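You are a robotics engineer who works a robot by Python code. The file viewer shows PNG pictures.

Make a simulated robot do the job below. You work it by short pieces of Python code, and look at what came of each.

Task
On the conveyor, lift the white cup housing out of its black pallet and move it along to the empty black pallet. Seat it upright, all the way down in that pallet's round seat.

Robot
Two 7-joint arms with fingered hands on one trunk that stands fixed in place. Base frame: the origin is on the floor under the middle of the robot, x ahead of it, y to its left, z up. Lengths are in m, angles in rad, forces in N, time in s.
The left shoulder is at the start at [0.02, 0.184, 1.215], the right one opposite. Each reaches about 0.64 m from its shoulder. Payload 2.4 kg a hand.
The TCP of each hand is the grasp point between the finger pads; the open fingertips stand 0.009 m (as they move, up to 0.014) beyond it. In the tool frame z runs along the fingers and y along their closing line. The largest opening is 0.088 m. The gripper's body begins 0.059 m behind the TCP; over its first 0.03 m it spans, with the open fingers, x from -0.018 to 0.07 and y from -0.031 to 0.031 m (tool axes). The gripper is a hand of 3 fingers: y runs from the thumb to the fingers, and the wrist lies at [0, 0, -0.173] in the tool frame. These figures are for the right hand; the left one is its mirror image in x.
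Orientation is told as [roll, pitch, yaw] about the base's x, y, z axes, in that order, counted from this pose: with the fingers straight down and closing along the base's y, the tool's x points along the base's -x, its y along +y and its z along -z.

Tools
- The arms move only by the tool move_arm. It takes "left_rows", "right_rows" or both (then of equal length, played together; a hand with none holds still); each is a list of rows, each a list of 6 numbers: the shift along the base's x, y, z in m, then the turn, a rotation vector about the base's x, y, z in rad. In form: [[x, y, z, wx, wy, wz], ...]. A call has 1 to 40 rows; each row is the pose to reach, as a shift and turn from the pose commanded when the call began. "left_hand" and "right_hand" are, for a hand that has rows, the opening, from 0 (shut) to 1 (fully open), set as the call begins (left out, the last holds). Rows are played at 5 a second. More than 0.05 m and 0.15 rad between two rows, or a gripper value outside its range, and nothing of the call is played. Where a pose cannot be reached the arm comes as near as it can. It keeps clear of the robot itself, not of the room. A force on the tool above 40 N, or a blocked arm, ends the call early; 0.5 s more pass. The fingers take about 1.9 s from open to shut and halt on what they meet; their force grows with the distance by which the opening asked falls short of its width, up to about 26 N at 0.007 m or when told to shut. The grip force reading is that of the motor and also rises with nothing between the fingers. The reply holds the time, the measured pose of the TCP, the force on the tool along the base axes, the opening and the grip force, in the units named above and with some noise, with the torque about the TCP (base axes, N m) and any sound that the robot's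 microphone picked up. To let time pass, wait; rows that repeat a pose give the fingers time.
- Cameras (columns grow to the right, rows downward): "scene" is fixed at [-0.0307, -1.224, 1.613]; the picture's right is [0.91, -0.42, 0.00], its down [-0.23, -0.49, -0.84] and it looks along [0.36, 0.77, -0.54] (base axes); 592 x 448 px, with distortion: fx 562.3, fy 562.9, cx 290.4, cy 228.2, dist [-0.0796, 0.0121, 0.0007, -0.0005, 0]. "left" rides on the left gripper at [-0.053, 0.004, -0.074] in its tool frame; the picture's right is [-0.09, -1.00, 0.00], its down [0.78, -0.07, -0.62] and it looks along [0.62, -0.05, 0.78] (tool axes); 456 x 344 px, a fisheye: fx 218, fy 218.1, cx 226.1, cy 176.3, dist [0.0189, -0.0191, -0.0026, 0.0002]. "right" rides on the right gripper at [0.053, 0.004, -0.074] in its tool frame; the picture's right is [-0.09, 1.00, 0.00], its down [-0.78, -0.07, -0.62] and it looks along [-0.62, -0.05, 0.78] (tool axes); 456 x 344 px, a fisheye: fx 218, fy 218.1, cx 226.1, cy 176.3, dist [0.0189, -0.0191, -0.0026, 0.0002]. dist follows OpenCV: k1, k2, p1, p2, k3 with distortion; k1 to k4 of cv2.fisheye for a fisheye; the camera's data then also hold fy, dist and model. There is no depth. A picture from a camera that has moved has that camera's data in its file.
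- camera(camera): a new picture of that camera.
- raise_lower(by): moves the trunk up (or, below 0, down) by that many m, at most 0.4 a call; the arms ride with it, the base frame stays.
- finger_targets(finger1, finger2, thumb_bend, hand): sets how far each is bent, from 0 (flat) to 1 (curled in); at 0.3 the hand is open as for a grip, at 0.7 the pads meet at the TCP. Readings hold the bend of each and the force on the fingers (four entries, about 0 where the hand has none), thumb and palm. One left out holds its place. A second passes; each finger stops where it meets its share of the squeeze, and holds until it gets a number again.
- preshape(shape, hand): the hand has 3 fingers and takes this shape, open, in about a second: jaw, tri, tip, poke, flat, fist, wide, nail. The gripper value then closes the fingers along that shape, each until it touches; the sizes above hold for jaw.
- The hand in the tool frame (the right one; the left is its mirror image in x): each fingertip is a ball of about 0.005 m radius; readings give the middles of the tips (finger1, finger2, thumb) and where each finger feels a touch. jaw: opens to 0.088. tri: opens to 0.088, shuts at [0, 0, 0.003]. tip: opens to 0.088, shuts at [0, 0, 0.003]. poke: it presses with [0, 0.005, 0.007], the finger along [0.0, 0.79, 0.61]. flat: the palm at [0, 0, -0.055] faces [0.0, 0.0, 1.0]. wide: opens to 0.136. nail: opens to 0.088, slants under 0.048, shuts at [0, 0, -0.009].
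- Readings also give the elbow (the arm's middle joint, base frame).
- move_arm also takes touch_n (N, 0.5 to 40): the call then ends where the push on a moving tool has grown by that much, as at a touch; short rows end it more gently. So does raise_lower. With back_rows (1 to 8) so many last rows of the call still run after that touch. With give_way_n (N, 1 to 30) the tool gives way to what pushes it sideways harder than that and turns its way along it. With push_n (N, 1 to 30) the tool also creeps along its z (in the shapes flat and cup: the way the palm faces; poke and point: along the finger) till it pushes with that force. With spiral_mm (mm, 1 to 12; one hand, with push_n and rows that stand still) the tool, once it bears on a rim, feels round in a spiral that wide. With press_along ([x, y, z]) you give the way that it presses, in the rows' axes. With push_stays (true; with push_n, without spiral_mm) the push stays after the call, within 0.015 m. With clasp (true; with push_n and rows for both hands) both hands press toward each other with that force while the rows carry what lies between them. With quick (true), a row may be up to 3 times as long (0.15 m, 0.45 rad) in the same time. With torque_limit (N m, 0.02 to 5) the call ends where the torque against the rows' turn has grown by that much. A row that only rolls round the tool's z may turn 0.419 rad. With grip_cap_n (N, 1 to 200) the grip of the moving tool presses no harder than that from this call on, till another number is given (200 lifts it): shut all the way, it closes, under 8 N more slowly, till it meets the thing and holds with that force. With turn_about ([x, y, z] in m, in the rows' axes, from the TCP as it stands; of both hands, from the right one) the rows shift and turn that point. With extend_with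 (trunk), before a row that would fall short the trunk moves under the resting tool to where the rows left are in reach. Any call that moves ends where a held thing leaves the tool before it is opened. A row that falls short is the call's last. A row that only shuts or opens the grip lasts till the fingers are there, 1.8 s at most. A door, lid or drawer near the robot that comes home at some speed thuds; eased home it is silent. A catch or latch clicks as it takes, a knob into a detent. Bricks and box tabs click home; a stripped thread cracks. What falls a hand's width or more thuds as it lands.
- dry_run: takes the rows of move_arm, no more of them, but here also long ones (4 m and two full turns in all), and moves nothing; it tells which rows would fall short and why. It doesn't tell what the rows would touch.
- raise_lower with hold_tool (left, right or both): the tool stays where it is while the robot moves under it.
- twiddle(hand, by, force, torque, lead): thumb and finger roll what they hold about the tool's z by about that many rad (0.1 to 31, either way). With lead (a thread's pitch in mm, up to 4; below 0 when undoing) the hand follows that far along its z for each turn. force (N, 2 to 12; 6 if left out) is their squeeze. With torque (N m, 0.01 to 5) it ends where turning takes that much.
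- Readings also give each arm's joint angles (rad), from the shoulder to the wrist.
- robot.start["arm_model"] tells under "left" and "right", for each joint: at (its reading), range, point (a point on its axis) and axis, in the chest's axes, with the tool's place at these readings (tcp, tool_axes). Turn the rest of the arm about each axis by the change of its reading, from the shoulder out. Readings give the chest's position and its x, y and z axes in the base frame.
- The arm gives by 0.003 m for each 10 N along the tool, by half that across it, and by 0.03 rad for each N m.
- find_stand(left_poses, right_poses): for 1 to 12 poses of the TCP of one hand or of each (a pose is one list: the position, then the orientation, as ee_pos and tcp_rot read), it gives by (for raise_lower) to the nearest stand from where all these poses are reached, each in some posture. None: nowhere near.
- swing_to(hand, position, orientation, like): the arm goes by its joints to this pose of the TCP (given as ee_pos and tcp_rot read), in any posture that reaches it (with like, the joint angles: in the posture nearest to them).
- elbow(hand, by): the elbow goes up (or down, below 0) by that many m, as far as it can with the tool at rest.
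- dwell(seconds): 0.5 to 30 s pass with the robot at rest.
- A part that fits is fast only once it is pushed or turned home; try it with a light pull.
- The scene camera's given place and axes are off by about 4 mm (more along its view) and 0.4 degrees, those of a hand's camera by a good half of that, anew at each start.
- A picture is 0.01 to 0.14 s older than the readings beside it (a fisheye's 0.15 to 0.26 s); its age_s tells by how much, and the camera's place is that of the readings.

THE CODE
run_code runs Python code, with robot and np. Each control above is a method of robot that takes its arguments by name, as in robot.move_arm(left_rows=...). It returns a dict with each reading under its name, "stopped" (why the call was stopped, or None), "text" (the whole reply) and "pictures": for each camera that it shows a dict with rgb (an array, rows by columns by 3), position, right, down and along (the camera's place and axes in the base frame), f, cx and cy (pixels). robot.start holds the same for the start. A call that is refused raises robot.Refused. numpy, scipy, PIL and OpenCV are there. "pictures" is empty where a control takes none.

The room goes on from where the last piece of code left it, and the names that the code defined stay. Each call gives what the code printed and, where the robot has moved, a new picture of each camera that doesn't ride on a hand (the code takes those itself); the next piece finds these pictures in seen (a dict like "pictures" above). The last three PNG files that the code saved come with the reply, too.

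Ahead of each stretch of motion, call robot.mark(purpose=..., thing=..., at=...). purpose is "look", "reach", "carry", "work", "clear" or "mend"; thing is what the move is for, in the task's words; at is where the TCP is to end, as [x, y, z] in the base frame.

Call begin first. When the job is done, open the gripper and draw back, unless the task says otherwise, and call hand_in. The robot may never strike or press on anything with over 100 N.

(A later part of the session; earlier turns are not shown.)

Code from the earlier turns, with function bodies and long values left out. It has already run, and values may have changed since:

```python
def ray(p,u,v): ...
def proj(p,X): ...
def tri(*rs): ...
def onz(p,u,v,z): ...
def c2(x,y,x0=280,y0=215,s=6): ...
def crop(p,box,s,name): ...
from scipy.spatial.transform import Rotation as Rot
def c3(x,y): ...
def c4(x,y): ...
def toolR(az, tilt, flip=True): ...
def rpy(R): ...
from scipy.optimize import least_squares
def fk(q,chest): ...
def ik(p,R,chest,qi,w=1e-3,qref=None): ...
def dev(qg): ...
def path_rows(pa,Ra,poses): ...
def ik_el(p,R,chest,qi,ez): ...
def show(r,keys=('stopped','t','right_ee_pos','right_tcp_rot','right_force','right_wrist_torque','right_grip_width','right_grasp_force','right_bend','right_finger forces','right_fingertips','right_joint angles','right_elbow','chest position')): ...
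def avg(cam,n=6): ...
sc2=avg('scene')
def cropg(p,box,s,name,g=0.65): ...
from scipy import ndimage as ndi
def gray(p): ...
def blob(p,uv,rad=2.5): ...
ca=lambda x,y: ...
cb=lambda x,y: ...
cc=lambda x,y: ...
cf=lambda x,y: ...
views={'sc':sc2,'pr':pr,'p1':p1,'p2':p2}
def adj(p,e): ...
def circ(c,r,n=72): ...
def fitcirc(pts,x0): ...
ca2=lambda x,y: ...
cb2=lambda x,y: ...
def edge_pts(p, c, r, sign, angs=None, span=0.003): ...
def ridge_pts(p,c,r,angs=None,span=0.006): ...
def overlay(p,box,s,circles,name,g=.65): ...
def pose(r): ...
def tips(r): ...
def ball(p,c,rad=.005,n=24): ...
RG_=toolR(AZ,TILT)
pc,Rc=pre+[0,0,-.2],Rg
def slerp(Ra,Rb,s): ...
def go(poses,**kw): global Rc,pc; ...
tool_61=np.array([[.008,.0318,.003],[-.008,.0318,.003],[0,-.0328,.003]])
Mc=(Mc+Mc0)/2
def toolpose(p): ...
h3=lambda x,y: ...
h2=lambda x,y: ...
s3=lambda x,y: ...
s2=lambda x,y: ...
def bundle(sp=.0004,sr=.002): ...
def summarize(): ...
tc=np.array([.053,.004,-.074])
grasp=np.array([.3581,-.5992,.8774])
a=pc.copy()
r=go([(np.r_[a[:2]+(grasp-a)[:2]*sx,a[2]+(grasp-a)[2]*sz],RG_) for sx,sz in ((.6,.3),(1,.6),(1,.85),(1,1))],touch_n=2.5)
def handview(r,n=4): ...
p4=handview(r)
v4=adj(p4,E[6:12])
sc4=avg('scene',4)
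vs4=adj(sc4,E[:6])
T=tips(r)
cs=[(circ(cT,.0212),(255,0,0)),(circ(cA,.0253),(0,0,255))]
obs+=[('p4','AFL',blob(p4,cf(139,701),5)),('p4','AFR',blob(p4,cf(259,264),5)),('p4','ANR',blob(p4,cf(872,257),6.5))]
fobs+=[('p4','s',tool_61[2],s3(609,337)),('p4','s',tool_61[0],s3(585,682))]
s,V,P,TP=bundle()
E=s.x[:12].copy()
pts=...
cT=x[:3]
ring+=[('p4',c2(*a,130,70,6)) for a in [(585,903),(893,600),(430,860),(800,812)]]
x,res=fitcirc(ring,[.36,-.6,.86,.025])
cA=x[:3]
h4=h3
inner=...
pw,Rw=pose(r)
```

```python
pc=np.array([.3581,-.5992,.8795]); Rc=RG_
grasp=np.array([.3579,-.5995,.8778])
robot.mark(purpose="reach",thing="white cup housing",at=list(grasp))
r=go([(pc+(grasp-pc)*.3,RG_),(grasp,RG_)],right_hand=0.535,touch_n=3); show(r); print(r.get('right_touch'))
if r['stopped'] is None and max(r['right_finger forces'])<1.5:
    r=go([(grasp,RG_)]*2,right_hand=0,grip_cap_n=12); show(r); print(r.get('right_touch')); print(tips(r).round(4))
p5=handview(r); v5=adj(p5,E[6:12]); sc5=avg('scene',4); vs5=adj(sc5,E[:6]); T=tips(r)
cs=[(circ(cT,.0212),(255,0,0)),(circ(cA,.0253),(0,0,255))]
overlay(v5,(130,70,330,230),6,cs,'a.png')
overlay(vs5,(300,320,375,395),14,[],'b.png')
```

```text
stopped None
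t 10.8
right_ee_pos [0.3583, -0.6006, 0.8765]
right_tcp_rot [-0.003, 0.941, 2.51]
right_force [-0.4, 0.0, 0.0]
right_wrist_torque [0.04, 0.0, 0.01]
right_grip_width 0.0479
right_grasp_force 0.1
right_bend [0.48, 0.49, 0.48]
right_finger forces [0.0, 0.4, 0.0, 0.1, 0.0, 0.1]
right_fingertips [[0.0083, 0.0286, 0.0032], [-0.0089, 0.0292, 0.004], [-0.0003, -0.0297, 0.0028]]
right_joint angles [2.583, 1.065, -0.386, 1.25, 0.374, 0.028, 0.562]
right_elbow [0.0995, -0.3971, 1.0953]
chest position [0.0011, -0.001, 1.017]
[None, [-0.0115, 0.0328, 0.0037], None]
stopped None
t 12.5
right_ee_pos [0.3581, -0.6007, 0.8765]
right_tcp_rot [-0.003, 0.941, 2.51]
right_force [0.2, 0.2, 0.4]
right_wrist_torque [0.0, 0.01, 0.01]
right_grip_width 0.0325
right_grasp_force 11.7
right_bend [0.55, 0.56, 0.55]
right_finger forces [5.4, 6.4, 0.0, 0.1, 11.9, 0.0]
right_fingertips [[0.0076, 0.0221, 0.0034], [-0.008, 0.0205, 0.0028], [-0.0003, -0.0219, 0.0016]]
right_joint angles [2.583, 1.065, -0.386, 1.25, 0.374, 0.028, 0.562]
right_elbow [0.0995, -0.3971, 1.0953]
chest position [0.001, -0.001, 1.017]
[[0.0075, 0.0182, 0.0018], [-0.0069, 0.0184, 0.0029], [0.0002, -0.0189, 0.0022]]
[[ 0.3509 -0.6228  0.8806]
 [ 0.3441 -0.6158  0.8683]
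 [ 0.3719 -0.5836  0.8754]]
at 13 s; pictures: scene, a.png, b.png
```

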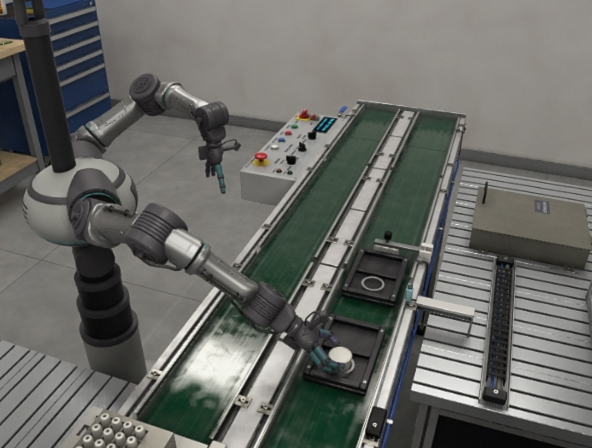

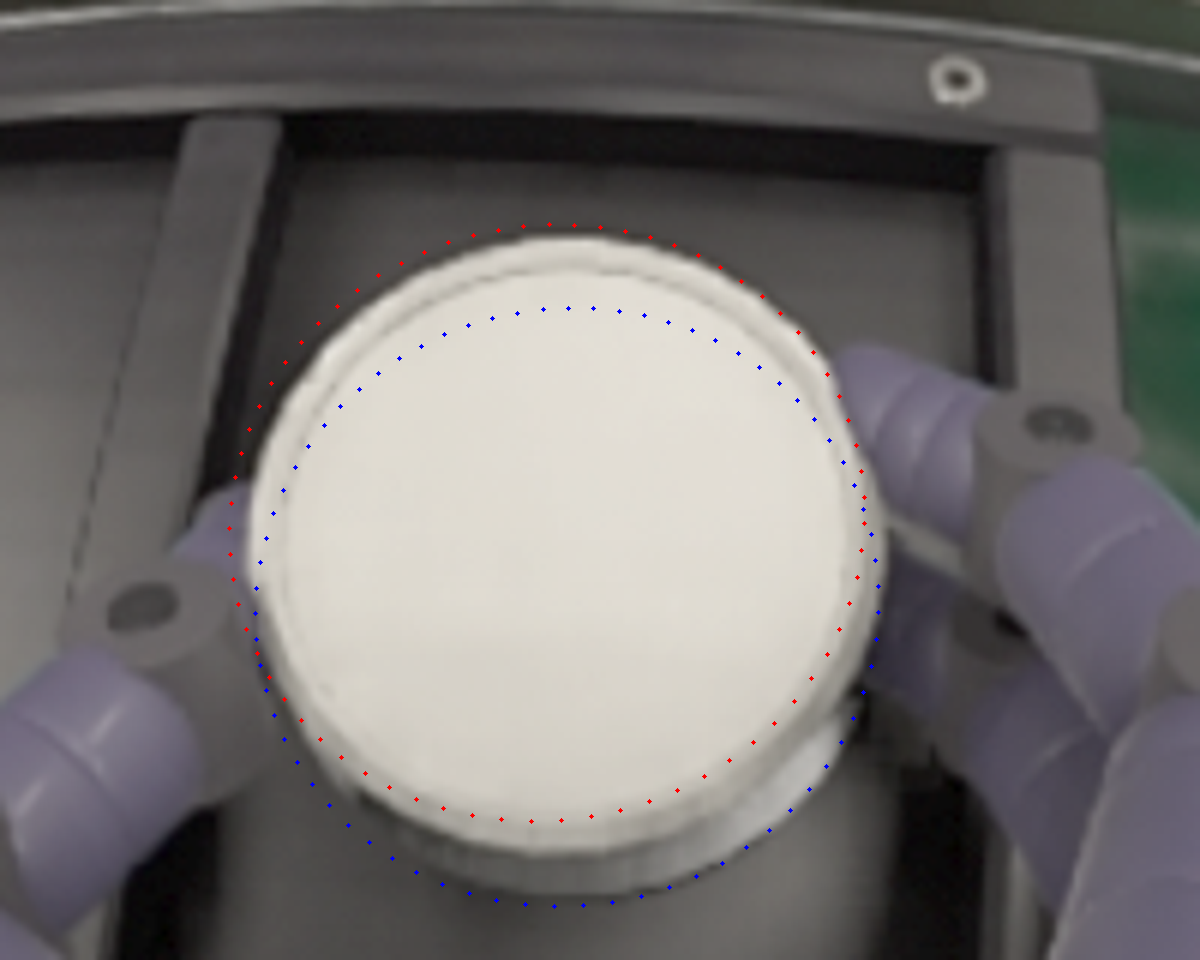

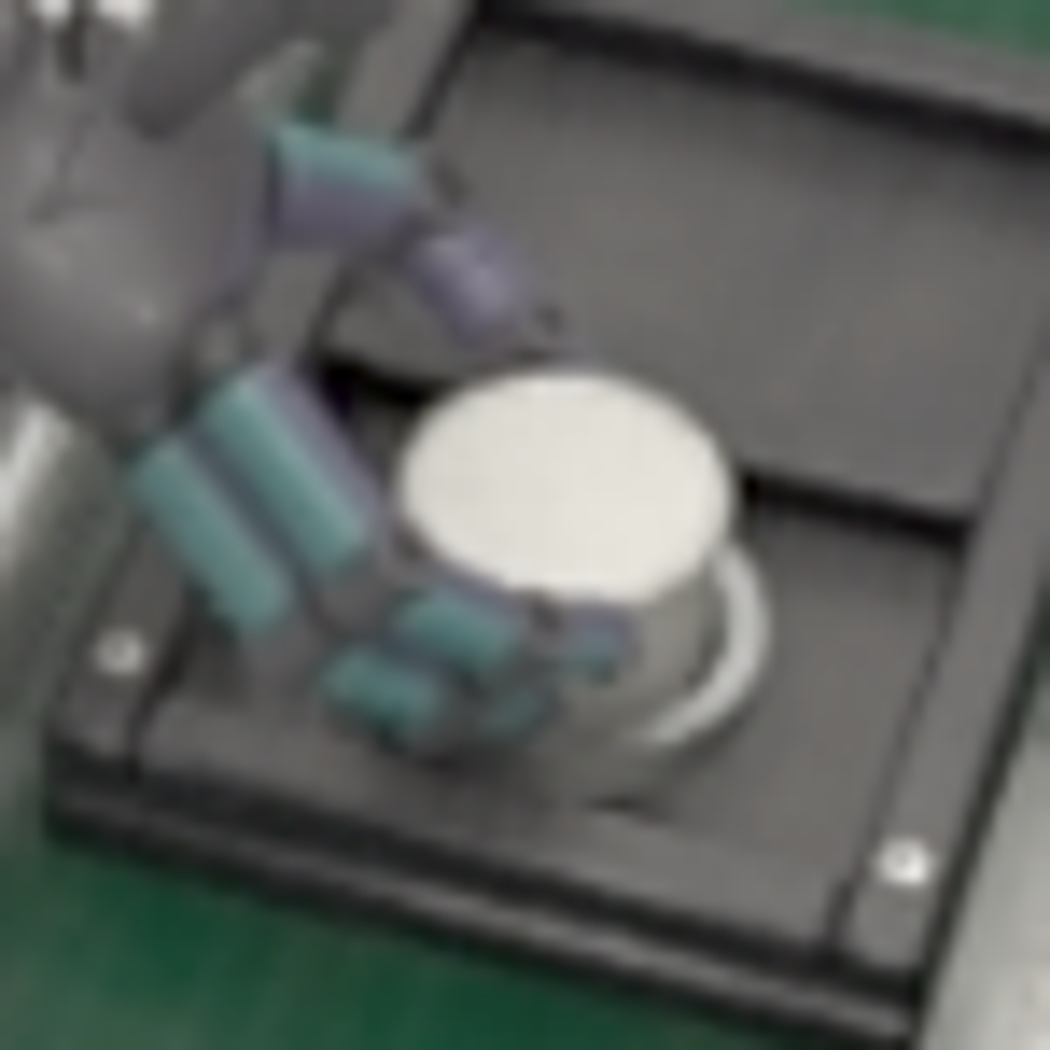

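```python
def circ3(c,n,r,N=72):
    n=np.array([n[0],n[1],1.]); n/=np.linalg.norm(n); a=np.cross([0,1,0],n); a/=np.linalg.norm(a); b=np.cross(n,a)
    t=np.linspace(0,2*np.pi,N,endpoint=False); return c+r*(np.outer(np.cos(t),a)+np.outer(np.sin(t),b))
def white_edge(p,c,r=.0212,span=.005,minstep=45,N=60):
    g=p['rgb'].astype(float)[:,:,:2].mean(2); out=[]
    for a in np.linspace(0,2*np.pi,N,endpoint=False):
        rs=np.linspace(r-span,r+span,81)
        uv=proj(p,np.stack([c[0]+rs*np.cos(a),c[1]+rs*np.sin(a),c[2]+0*rs],1))
        val=ndi.map_coordinates(g,[uv[:,1],uv[:,0]],order=3); d=-np.gradient(val); i=np.argmax(d)
        if 0<i<80 and val[:i].max()-val[i:].min()>minstep: out.append(uv[i])
    return np.array(out)
def fit_top(vs,c0,fixr=None):
    pts=[(p,white_edge(p,c0),w) for p,w in vs]
    rays=[(np.array([ray(p,*uv)[1] for uv in U]),p['position'],w) for p,U,w in pts]
    def f(x):
        n=np.array([x[3],x[4],1]); n/=np.linalg.norm(n); out=[]
        for j,(D,o,w) in enumerate(rays):
            t=((x[:3]-o)@n)/(D@n); X=o+D*t[:,None]; rr=x[5+j] if fixr is None else fixr[j]
            out.append((np.linalg.norm(X-x[:3],axis=1)-rr)*1000*w)
        return np.concatenate(out)
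    s=least_squares(f,np.r_[c0,0,0,[.0212]*len(vs)] if fixr is None else np.r_[c0,0,0],loss='soft_l1',f_scale=.3,x_scale=1e-2)
    return s.x,s.fun.std()
x4,e=fit_top([(V['p4'],1),(dict(V['sc'],rgb=sc4['rgb']),.7)],cT); print('before',x4.round(4),e)
x5,e=fit_top([(v5,1),(vs5,.7)],cT+[-.002,0,.001]); print('gripped',x5.round(4),e)
x5,e=fit_top([(v5,1),(vs5,.7)],cT+[-.002,0,.001],x4[5:]); print('gripped fixr',x5.round(4),e)
for n in ('AFL','AFR','ANR'):
    pu=proj(v5,P[n])[0]; print(n,pu.round(1),np.round(blob(p5,pu,6),1))
cropg(sc5,(320,335,362,382),20,'b.png',g=.8); cropg(sc2,(320,335,362,382),20,'c.png',g=.8)
```

```text
before [ 0.3601 -0.6011  0.8834 -0.0011 -0.0175  0.0212  0.021 ] 0.7538686314344119
gripped [ 0.3578 -0.6004  0.8857  0.0352  0.0366  0.0205  0.021 ] 0.7782509730073885
gripped fixr [ 0.358  -0.6003  0.8852  0.0622  0.0228] 0.8126154010648682
AFL [ 41.8 233.4] [ 43.3 232.8]
AFR [82.4 87.4] [83.9 87. ]
ANR [287.8  83.4] [289.1  83.3]
at 13 s; pictures: b.png, c.png
```

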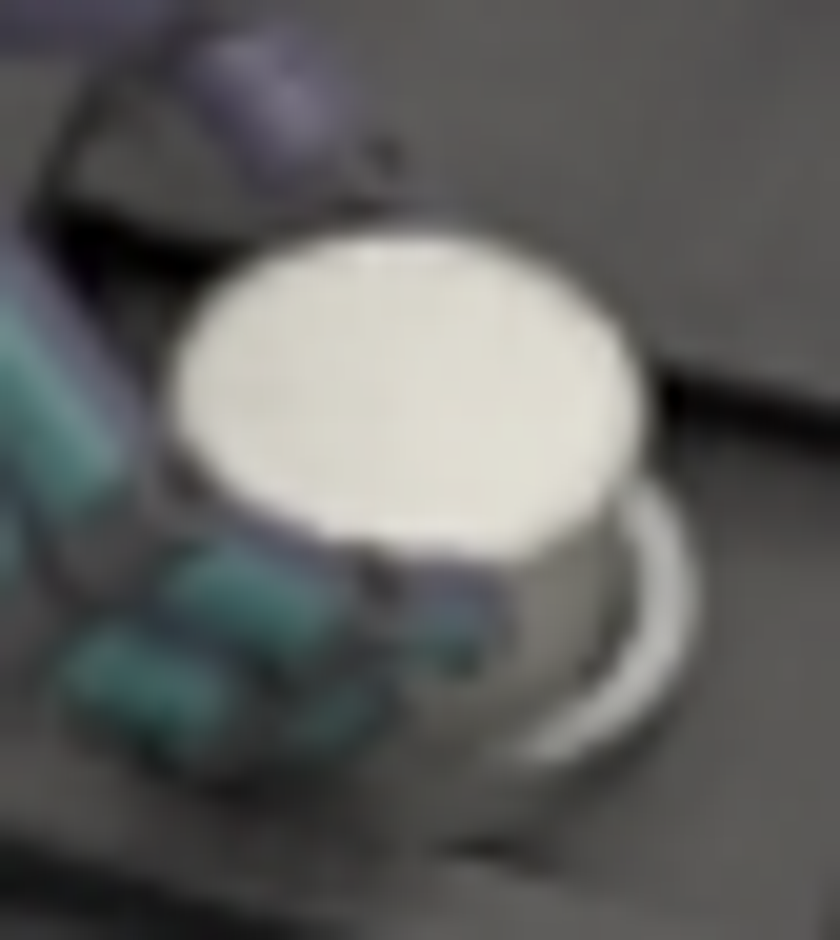

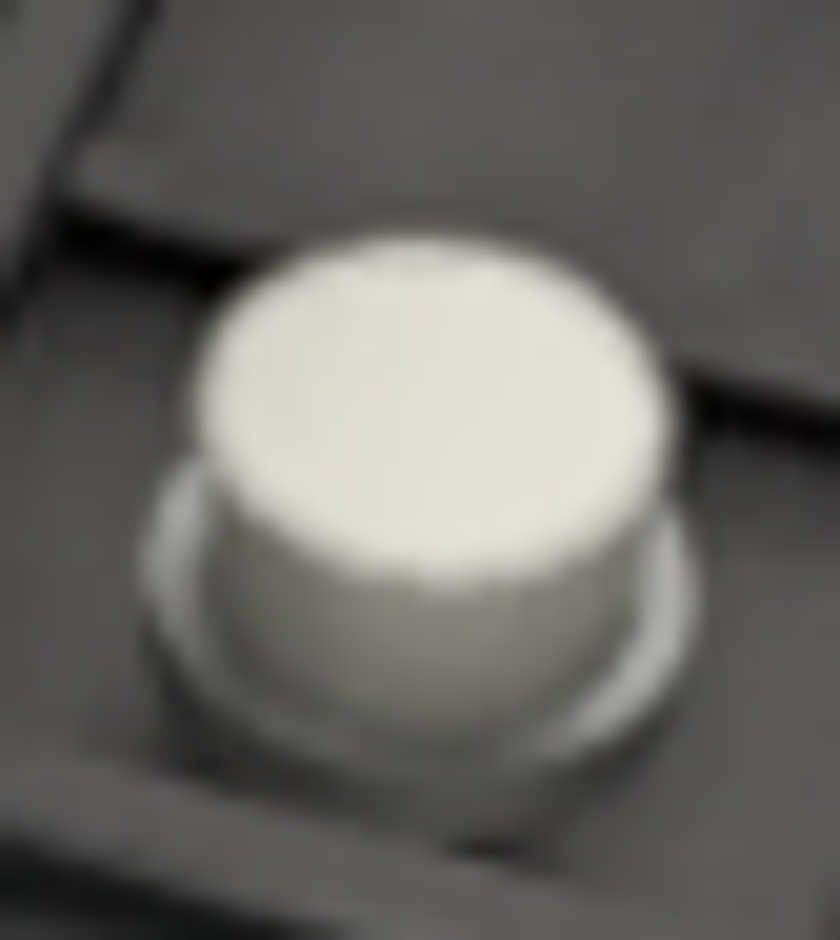

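```python
g0=np.array([.3581,-.6007,.8765]); pc=g0.copy(); Rc=RG_
tgt=np.array([.5397,-.4216,.8765]); D=tgt-g0
robot.mark(purpose="carry",thing="white cup housing",at=list(tgt))
prof=[(0,.003),(0,.009),(0,.018),(.015,.029),(.07,.037),(.17,.041),(.31,.043),(.47,.043),(.63,.042),(.78,.039),(.89,.035),(.96,.029),(1,.023),(1,.020)]
poses=[(g0+D*a+[0,0,h],RG_) for a,h in prof]
d=robot.dry_run(right_rows=path_rows(pc,Rc,poses))['text']; print(d)
assert d.startswith('every row')
r=go(poses); show(r); print(r.get('right_touch'))
p6=handview(r); v6=adj(p6,E[6:12]); sc6=avg('scene',4); vs6=adj(sc6,E[:6])
cropg(p6,(0,0,456,344),3,'a.png'); cropg(sc6,(335,235,410,315),14,'b.png',g=.8)
```

```text
every row is in reach
right fingertips at the last pose, as now bent (base frame): [[0.532, -0.442, 0.902], [0.525, -0.436, 0.89], [0.554, -0.404, 0.897]]
stopped None
t 15.8
right_ee_pos [0.5407, -0.4197, 0.8977]
right_tcp_rot [-0.003, 0.941, 2.512]
right_force [-0.1, 0.3, 0.0]
right_wrist_torque [0.0, -0.02, -0.03]
right_grip_width 0.0324
right_grasp_force 12.3
right_bend [0.56, 0.56, 0.55]
right_finger forces [5.1, 5.8, 0.0, 0.1, 10.9, 0.1]
right_fingertips [[0.008, 0.0211, 0.0033], [-0.008, 0.0205, 0.0028], [-0.0003, -0.0219, 0.0016]]
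right_joint angles [1.874, 0.072, -0.738, 0.923, 0.953, -0.23, 1.342]
right_elbow [0.2509, -0.2195, 1.0716]
chest position [0.0011, -0.0008, 1.017]
[[0.0066, 0.0186, 0.002], [-0.0072, 0.0184, 0.0033], [0.0004, -0.0193, 0.0018]]
at 16 s; pictures: scene, a.png, b.png
```

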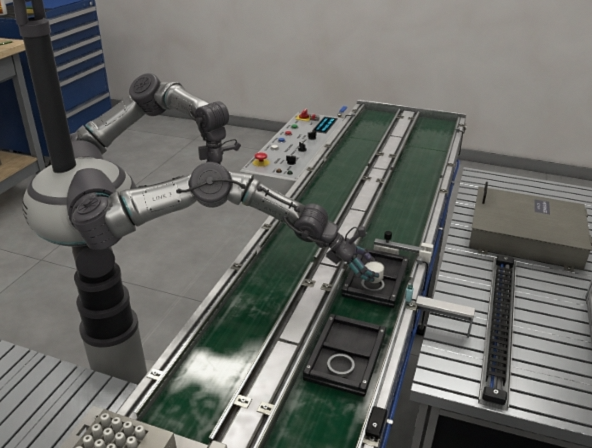

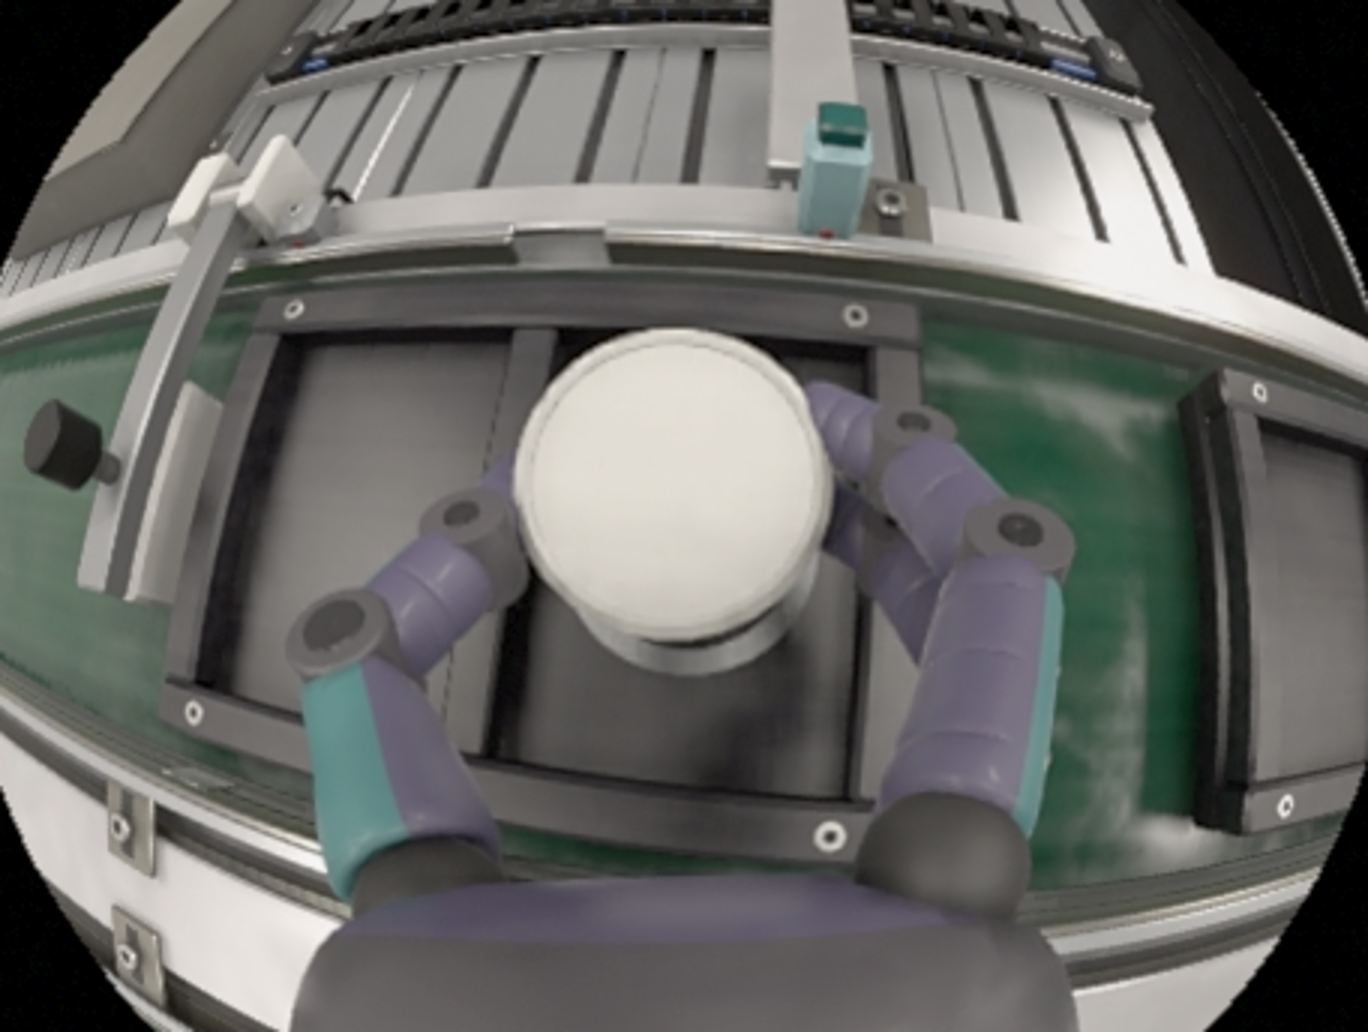

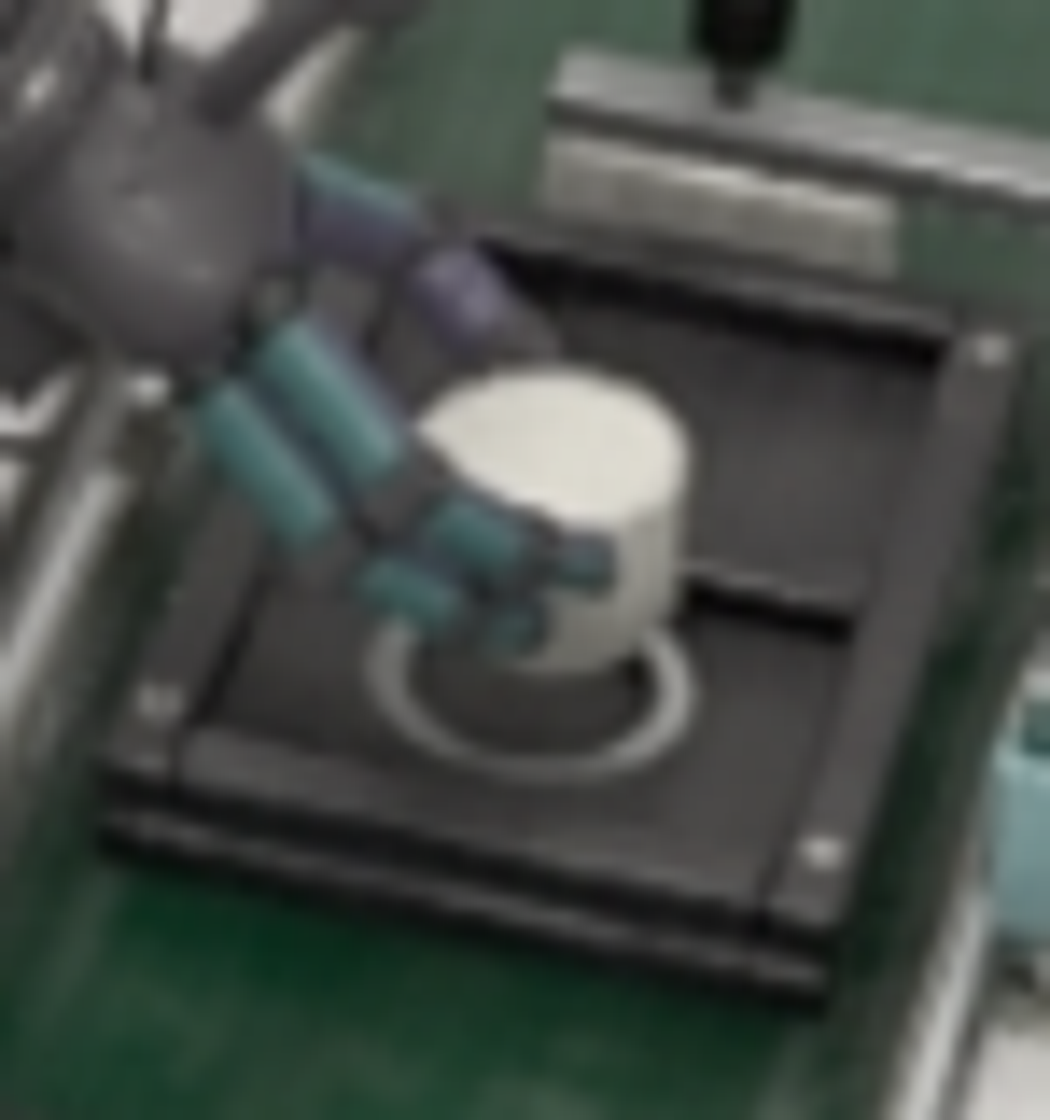

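```python
def pallet_fit(p,uvs):
    # pose of pallet (as a rigid copy of A) seen in view p -> ring centre
    ns=list(uvs); X=np.array([P['A'+n] for n in ns])-cA
    def f(x):
        Y=X@Rot.from_euler('z',x[3]).as_matrix().T+x[:3]; return (proj(p,Y)-np.array([uvs[n] for n in ns])).ravel()
    s=least_squares(f,np.r_[p['position'][:2]+[.03,-.017],.8636,0],x_scale=1e-3); return s.x,s.fun
uv6={'FR':blob(p6,cf(294,309),5),'NR':blob(p6,cf(855,315),6),'FL':blob(p6,cf(194,712),5),'NL':blob(p6,cf(829,836),7)}
xb,res=pallet_fit(v6,uv6); print('ring B',xb.round(4),res.round(2))
uv3={n:o[2] for n in ('FR','NR','FL','NL') for o in obs if o[0]=='p3' and o[1]=='A'+n}
xa,res=pallet_fit(V['p3'],uv3); print('ring A check',xa.round(4),cA,res.round(2))
x6,e=fit_top([(v6,1)],np.array([.5405,-.4194,.9065]),x4[5:6]); print('top',x6.round(4),e)
x5h,e=fit_top([(v5,1)],cT+[-.002,0,.001],x4[5:6]); print('top at A',x5h.round(4),e)
x4h,e=fit_top([(V['p4'],1)],cT,x4[5:6]); print('top before',x4h.round(4),e)
rp=[('x',uv) for uv in edge_pts(v6,xb[:3],.0253,-1,angs=np.radians(np.linspace(105,180,12)))]
print('ring edge radii',[np.linalg.norm(onz(v6,*uv,xb[2])[:2]-xb[:2]).round(4) for _,uv in rp])
# scene: ring B and cup in the same picture
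ptsB=[('sc',uv) for uv in ridge_pts(V['sc'],np.array([.5395,-.4213,.8636]),.0228)]
def fitz(pts,z,c0):
    X=np.array([onz(V[v],*uv,z) for v,uv in pts]); s=least_squares(lambda x:np.linalg.norm(X[:,:2]-x[:2],axis=1)-x[2],np.r_[c0,.022]); return s.x
rb=fitz(ptsB,.8636,[.54,-.42]); print('scene ring B',rb.round(4))
V['sc6']=vs6; ra=fitz([('sc6',uv) for uv in ridge_pts(vs6,cA,.0228)],.8636,cA[:2]); print('scene ring A now',ra.round(4))
top6=x6[:3]
overlay(vs6,(355,250,395,298),22,[(circ(top6,.0212),(255,0,0)),(circ(top6-[0,0,.030],.019),(255,0,255)),(circ(xb[:3],.0228),(0,0,255))],'b.png',g=.8)
overlay(v6,(150,90,300,240),7,[(circ(top6,.0212),(255,0,0)),(circ(xb[:3],.0253),(0,0,255)),(circ(xb[:3],.0203),(0,255,0))],'a.png')
```

```text
ring B [ 0.5411 -0.4204  0.864   0.0016] [-0.07  0.02 -0.02  0.15 -0.09 -0.09  0.11 -0.06]
ring A check [ 3.603e-01 -6.009e-01  8.635e-01 -6.000e-04] [ 0.3603 -0.6009  0.8636] [-0.04  0.05  0.28 -0.01 -0.07  0.15 -0.19 -0.18]
top [ 0.5399 -0.4195  0.9036 -0.1372  0.0804] 0.7363434864111481
top at A [ 0.3576 -0.601   0.8821 -0.1199  0.0296] 0.7589704752889344
top before [ 0.3599 -0.6011  0.8833 -0.0203 -0.0183] 0.9606012346464109
ring edge radii [np.float64(0.0249), np.float64(0.025), np.float64(0.025), np.float64(0.025), np.float64(0.0249), np.float64(0.0251), np.float64(0.0252), np.float64(0.0251), np.float64(0.0252), np.float64(0.0251), np.float64(0.0251), np.float64(0.0251)]
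scene ring B [ 0.5382 -0.4229  0.0224]
scene ring A now [ 0.3595 -0.6022  0.0225]
at 16 s; pictures: b.png, a.png
```

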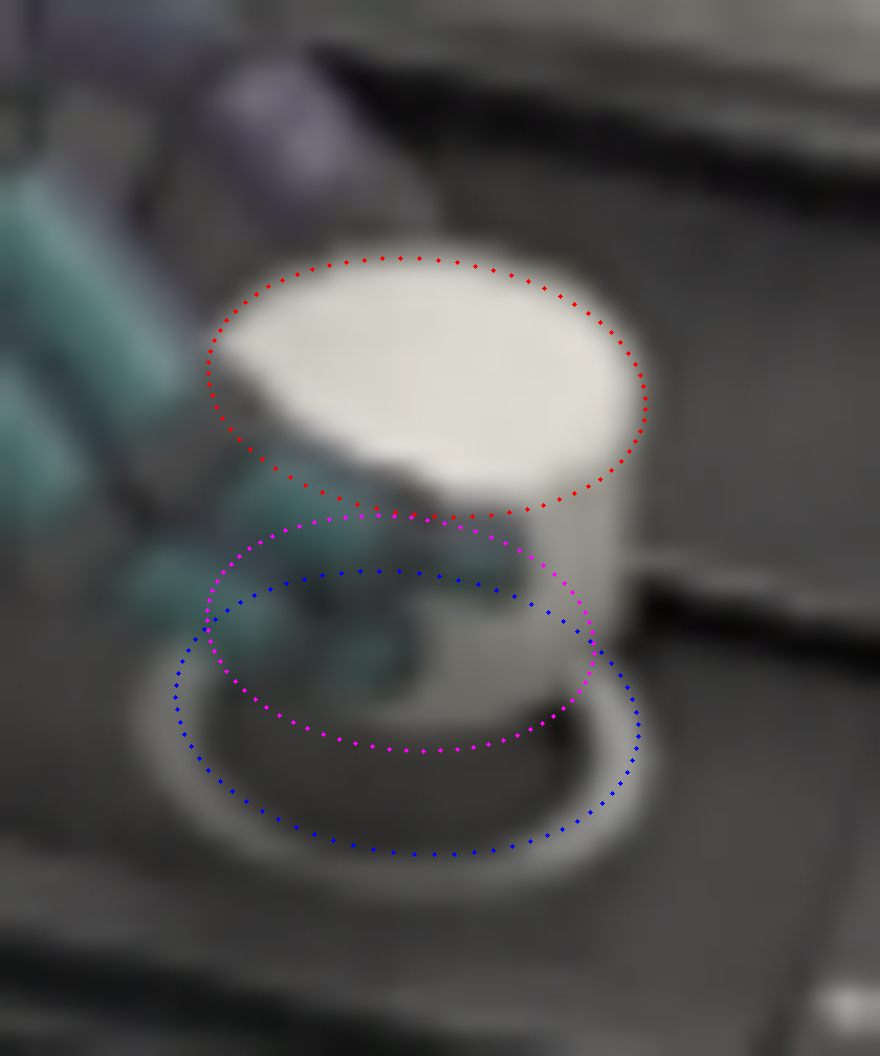

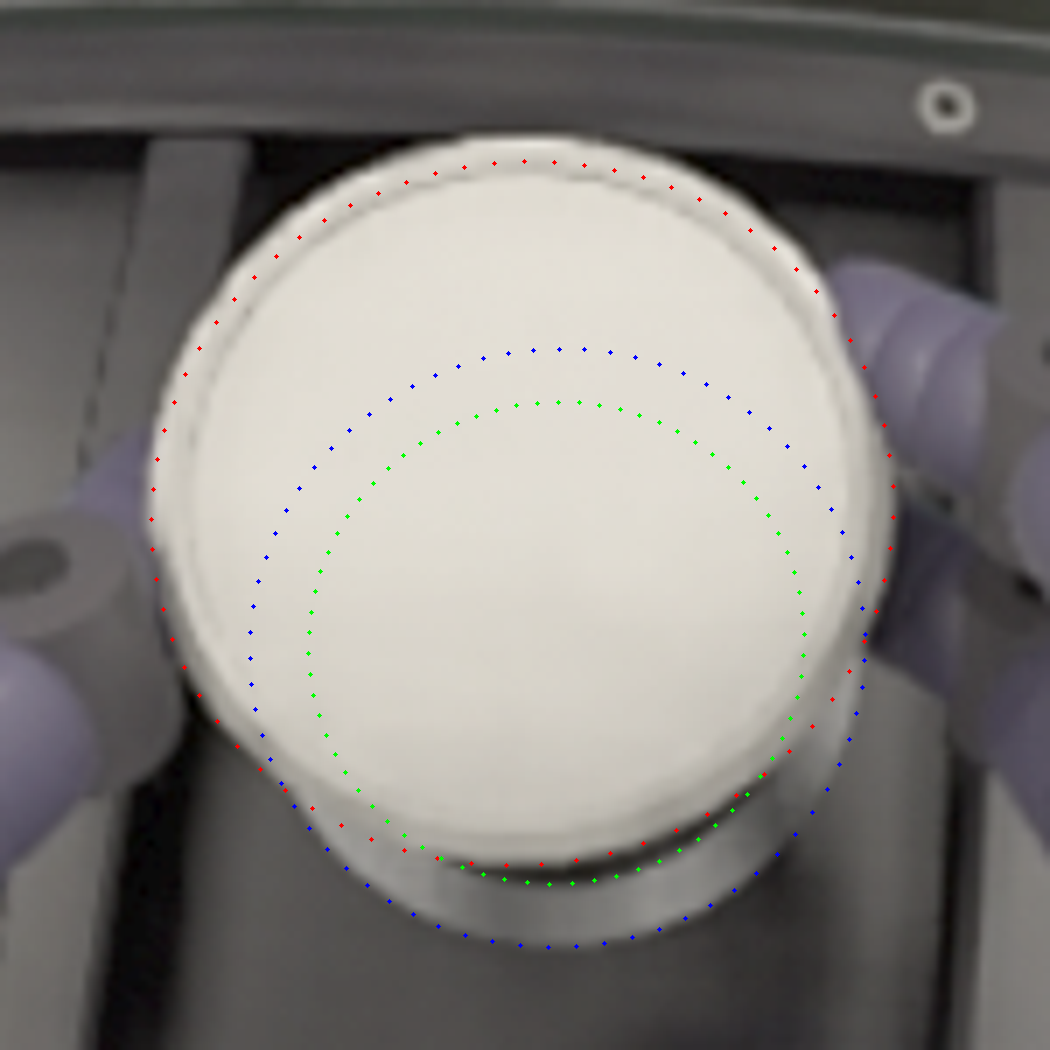

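```python
PB={n:Rot.from_euler('z',xb[3]).apply(P['A'+n]-cA)+xb[:3] for n in ('NL','NR','FL','FR')}
uvs={o[1][1:]:o[2] for o in obs if o[0]=='sc' and o[1][0]=='B'}
d=np.array([np.array(uvs[n])-proj(vs6,PB[n])[0] for n in uvs]); print(d.round(2))
vsB=dict(vs6); vsB['cx']+=d[:,0].mean(); vsB['cy']+=d[:,1].mean()
V['vsB']=dict(vsB,rgb=sc2['rgb']); print('ring B in tied scene',fitz([('vsB',uv) for _,uv in ptsB],xb[2],xb[:2]).round(4),xb[:3].round(4))
cs6=lambda x,y:c2(x,y,355,250,22)
tp=[cs6(*a) for a in [(222,340),(280,280),(350,252),(430,246),(520,264),(590,308),(635,370),(640,410)]]
hp=white_edge(v6,np.array([.5405,-.4194,.9065]))
hp=np.array([u for u in hp if not (u[0]>255 and u[1]<165) and not (u[1]>195 and u[0]<215)])
def plane_r(p,U,c,n):
    D=np.array([ray(p,*u)[1] for u in U]); o=p['position']; X=o+D*(((c-o)@n)/(D@n))[:,None]; return np.linalg.norm(X-c,axis=1)
def f(x):
    n=np.array([x[3],x[4],1]); n/=np.linalg.norm(n)
    return np.r_[(plane_r(v6,hp,x[:3],n)-.0212)*1000/.3*.5,(plane_r(vsB,tp,x[:3],n)-.0212)*1000/.5,x[3:5]/.1]
s6=least_squares(f,[.5405,-.4194,.9065,0,0],x_scale=1e-2,loss='soft_l1'); x6=s6.x; print(x6.round(4),s6.fun.std())
n6=np.array([x6[3],x6[4],1]); n6/=np.linalg.norm(n6)
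cs=[(circ3(x6[:3],x6[3:],.0212),(255,0,0)),(circ3(x6[:3]-.030*n6,x6[3:],.019),(255,0,255)),(circ(xb[:3],.0228),(0,0,255))]
overlay(vsB,(355,250,395,298),22,cs,'b.png',g=.8); cropg(sc6,(355,250,395,298),22,'c.png',g=.8)
overlay(v6,(150,90,300,240),7,cs[:1],'a.png')
```

```text
[[-0.54  0.82]
 [-0.51  0.9 ]
 [-0.33  0.73]
 [-0.79  0.71]]
ring B in tied scene [ 0.5405 -0.4214  0.0224] [ 0.5411 -0.4204  0.864 ]
[ 0.5395 -0.4208  0.9045 -0.162  -0.1118] 0.8197690887396545
at 16 s; pictures: b.png, c.png, a.png
```

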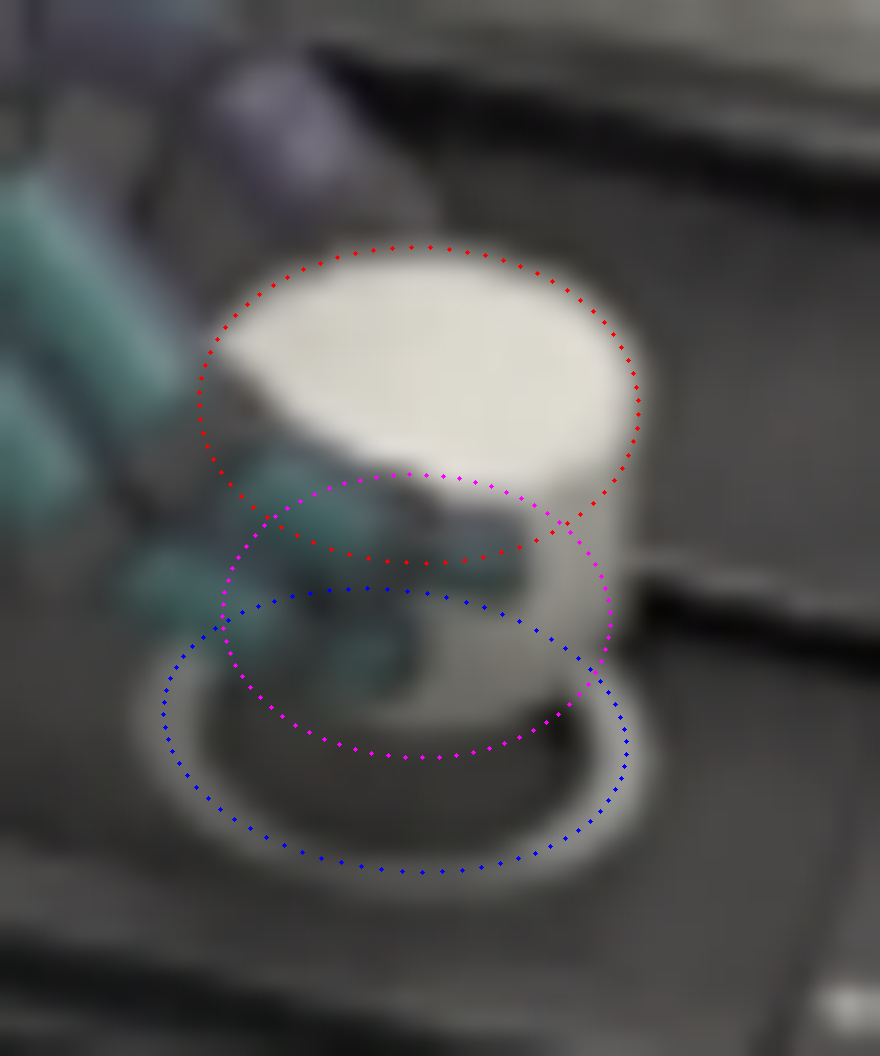

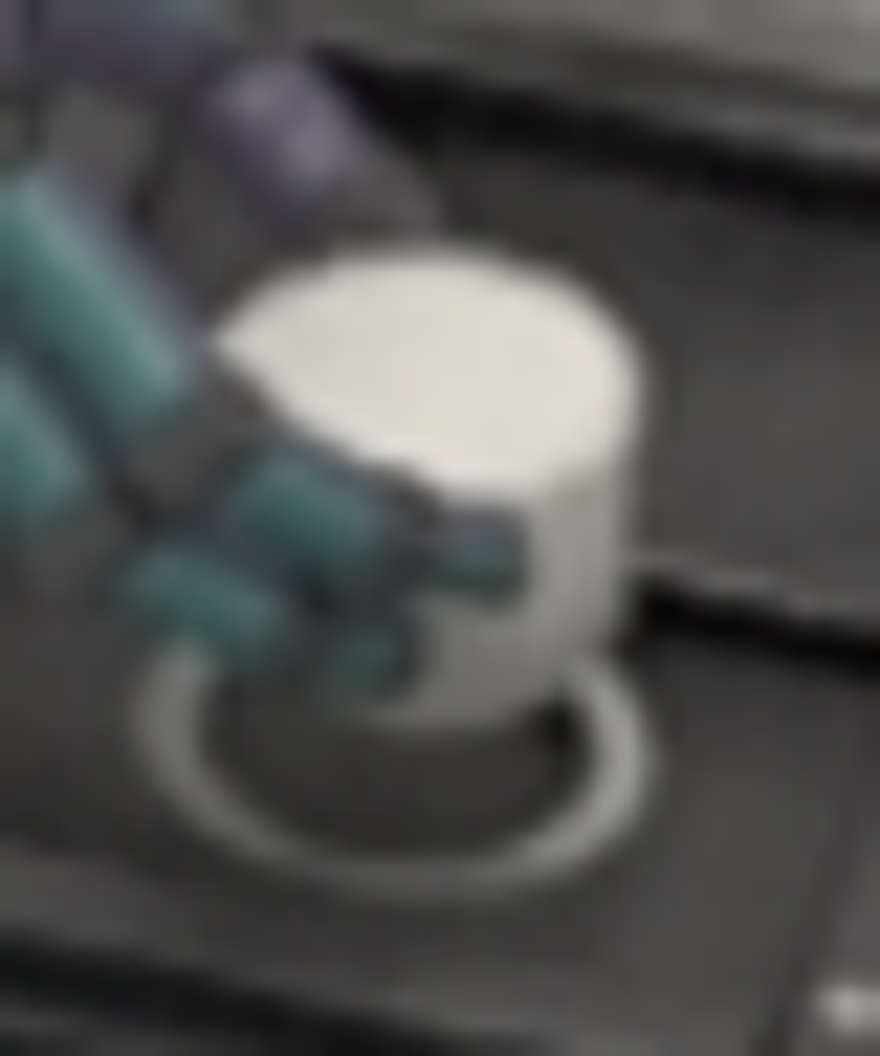

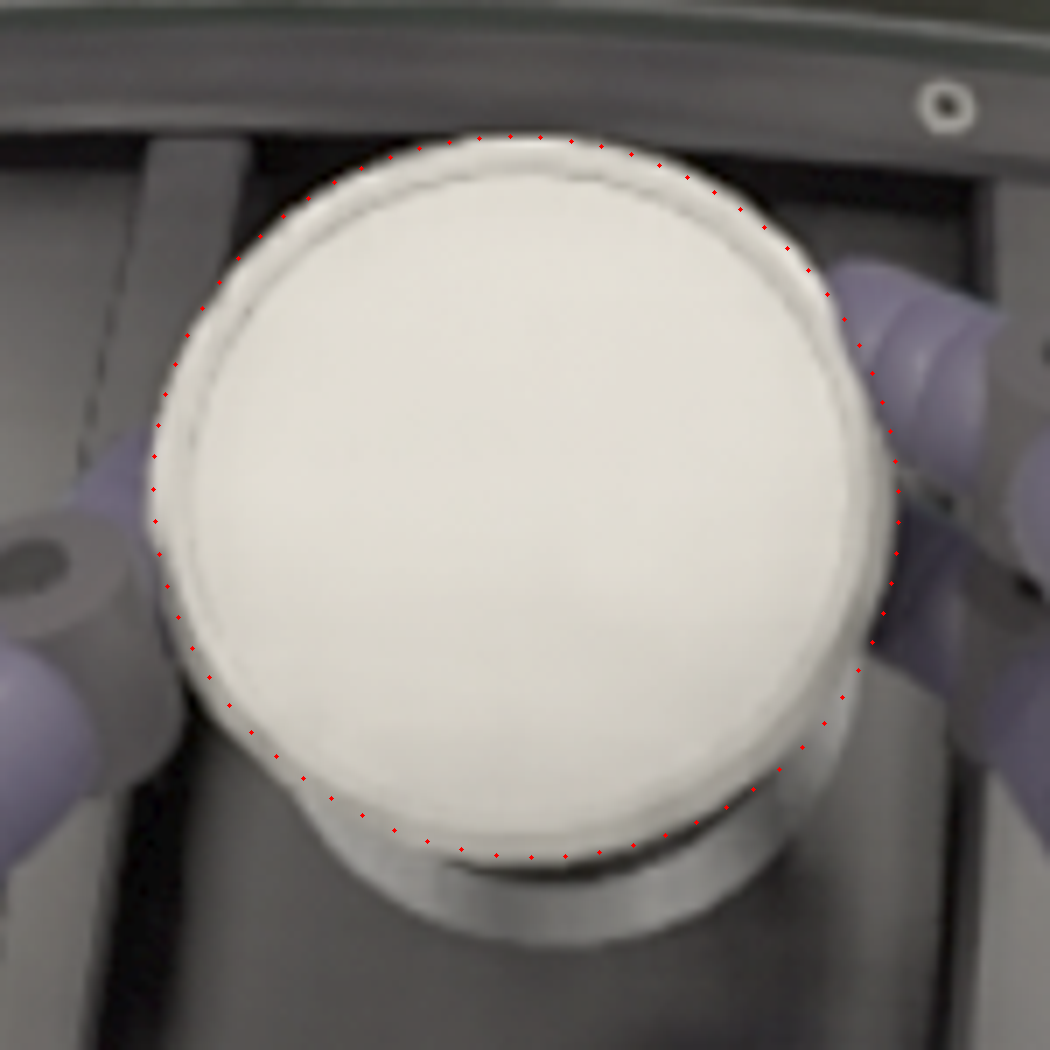

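```python
h6=lambda x,y:c2(x,y,150,90,7)
def dark_ridge(p,c,r,angs,span=.0015):
    g=gray(p); out=[]
    for a in angs:
        rs=np.linspace(r-span,r+span,41)
        uv=proj(p,np.stack([c[0]+rs*np.cos(a),c[1]+rs*np.sin(a),c[2]+0*rs],1))
        val=ndi.map_coordinates(ndi.gaussian_filter(g,.5),[uv[:,1],uv[:,0]],order=3); i=np.argmin(val)
        if 3<i<37 and min(val[:i].max(),val[i:].max())-val[i]>3: out.append(uv[i])
    return np.array(out)
ip=dark_ridge(v6,np.array([.5402,-.4198,.9065]),.0186,np.linspace(0,2*np.pi,72,endpoint=False)); print(len(ip))
tp2=tp+[cs6(*a) for a in [(480,492),(540,484),(600,456)]]
bp=[cs6(*a) for a in [(380,718),(440,729),(500,724),(550,702)]]
def f(x):
    n=np.array([x[3],x[4],1]); n/=np.linalg.norm(n)
    return np.r_[(plane_r(v6,ip,x[:3],n)-.0186)*1000/.2*.6,(plane_r(vsB,tp2,x[:3],n)-.021)*1000/.5,(plane_r(vsB,bp,x[:3]-x[5]*n,n)-.0185)*1000/.7,x[3:5]/.1,(x[5]-.031)/.002]
s6=least_squares(f,[.5405,-.4194,.9065,0,0,.03],x_scale=1e-2,loss='soft_l1'); x6=s6.x; print(x6.round(4),s6.fun.std())
n6=np.array([x6[3],x6[4],1]); n6/=np.linalg.norm(n6); bot=x6[:3]-x6[5]*n6; print('bottom',bot.round(4),'ring',xb[:3].round(4))
cs=[(circ3(x6[:3],x6[3:5],.021),(255,0,0)),(circ3(bot,x6[3:5],.0185),(255,0,255)),(circ(xb[:3],.0228),(0,0,255))]
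overlay(vsB,(355,250,395,298),22,cs,'b.png',g=.8)
overlay(v6,(150,90,300,240),7,cs[:2]+[(circ3(x6[:3],x6[3:5],.0186),(0,160,0))],'a.png')
```

```text
26
[ 0.5392 -0.4194  0.9066 -0.082   0.0237  0.029 ] 1.2026888028033533
bottom [ 0.5416 -0.4201  0.8777] ring [ 0.5411 -0.4204  0.864 ]
at 16 s; pictures: b.png, a.png
```

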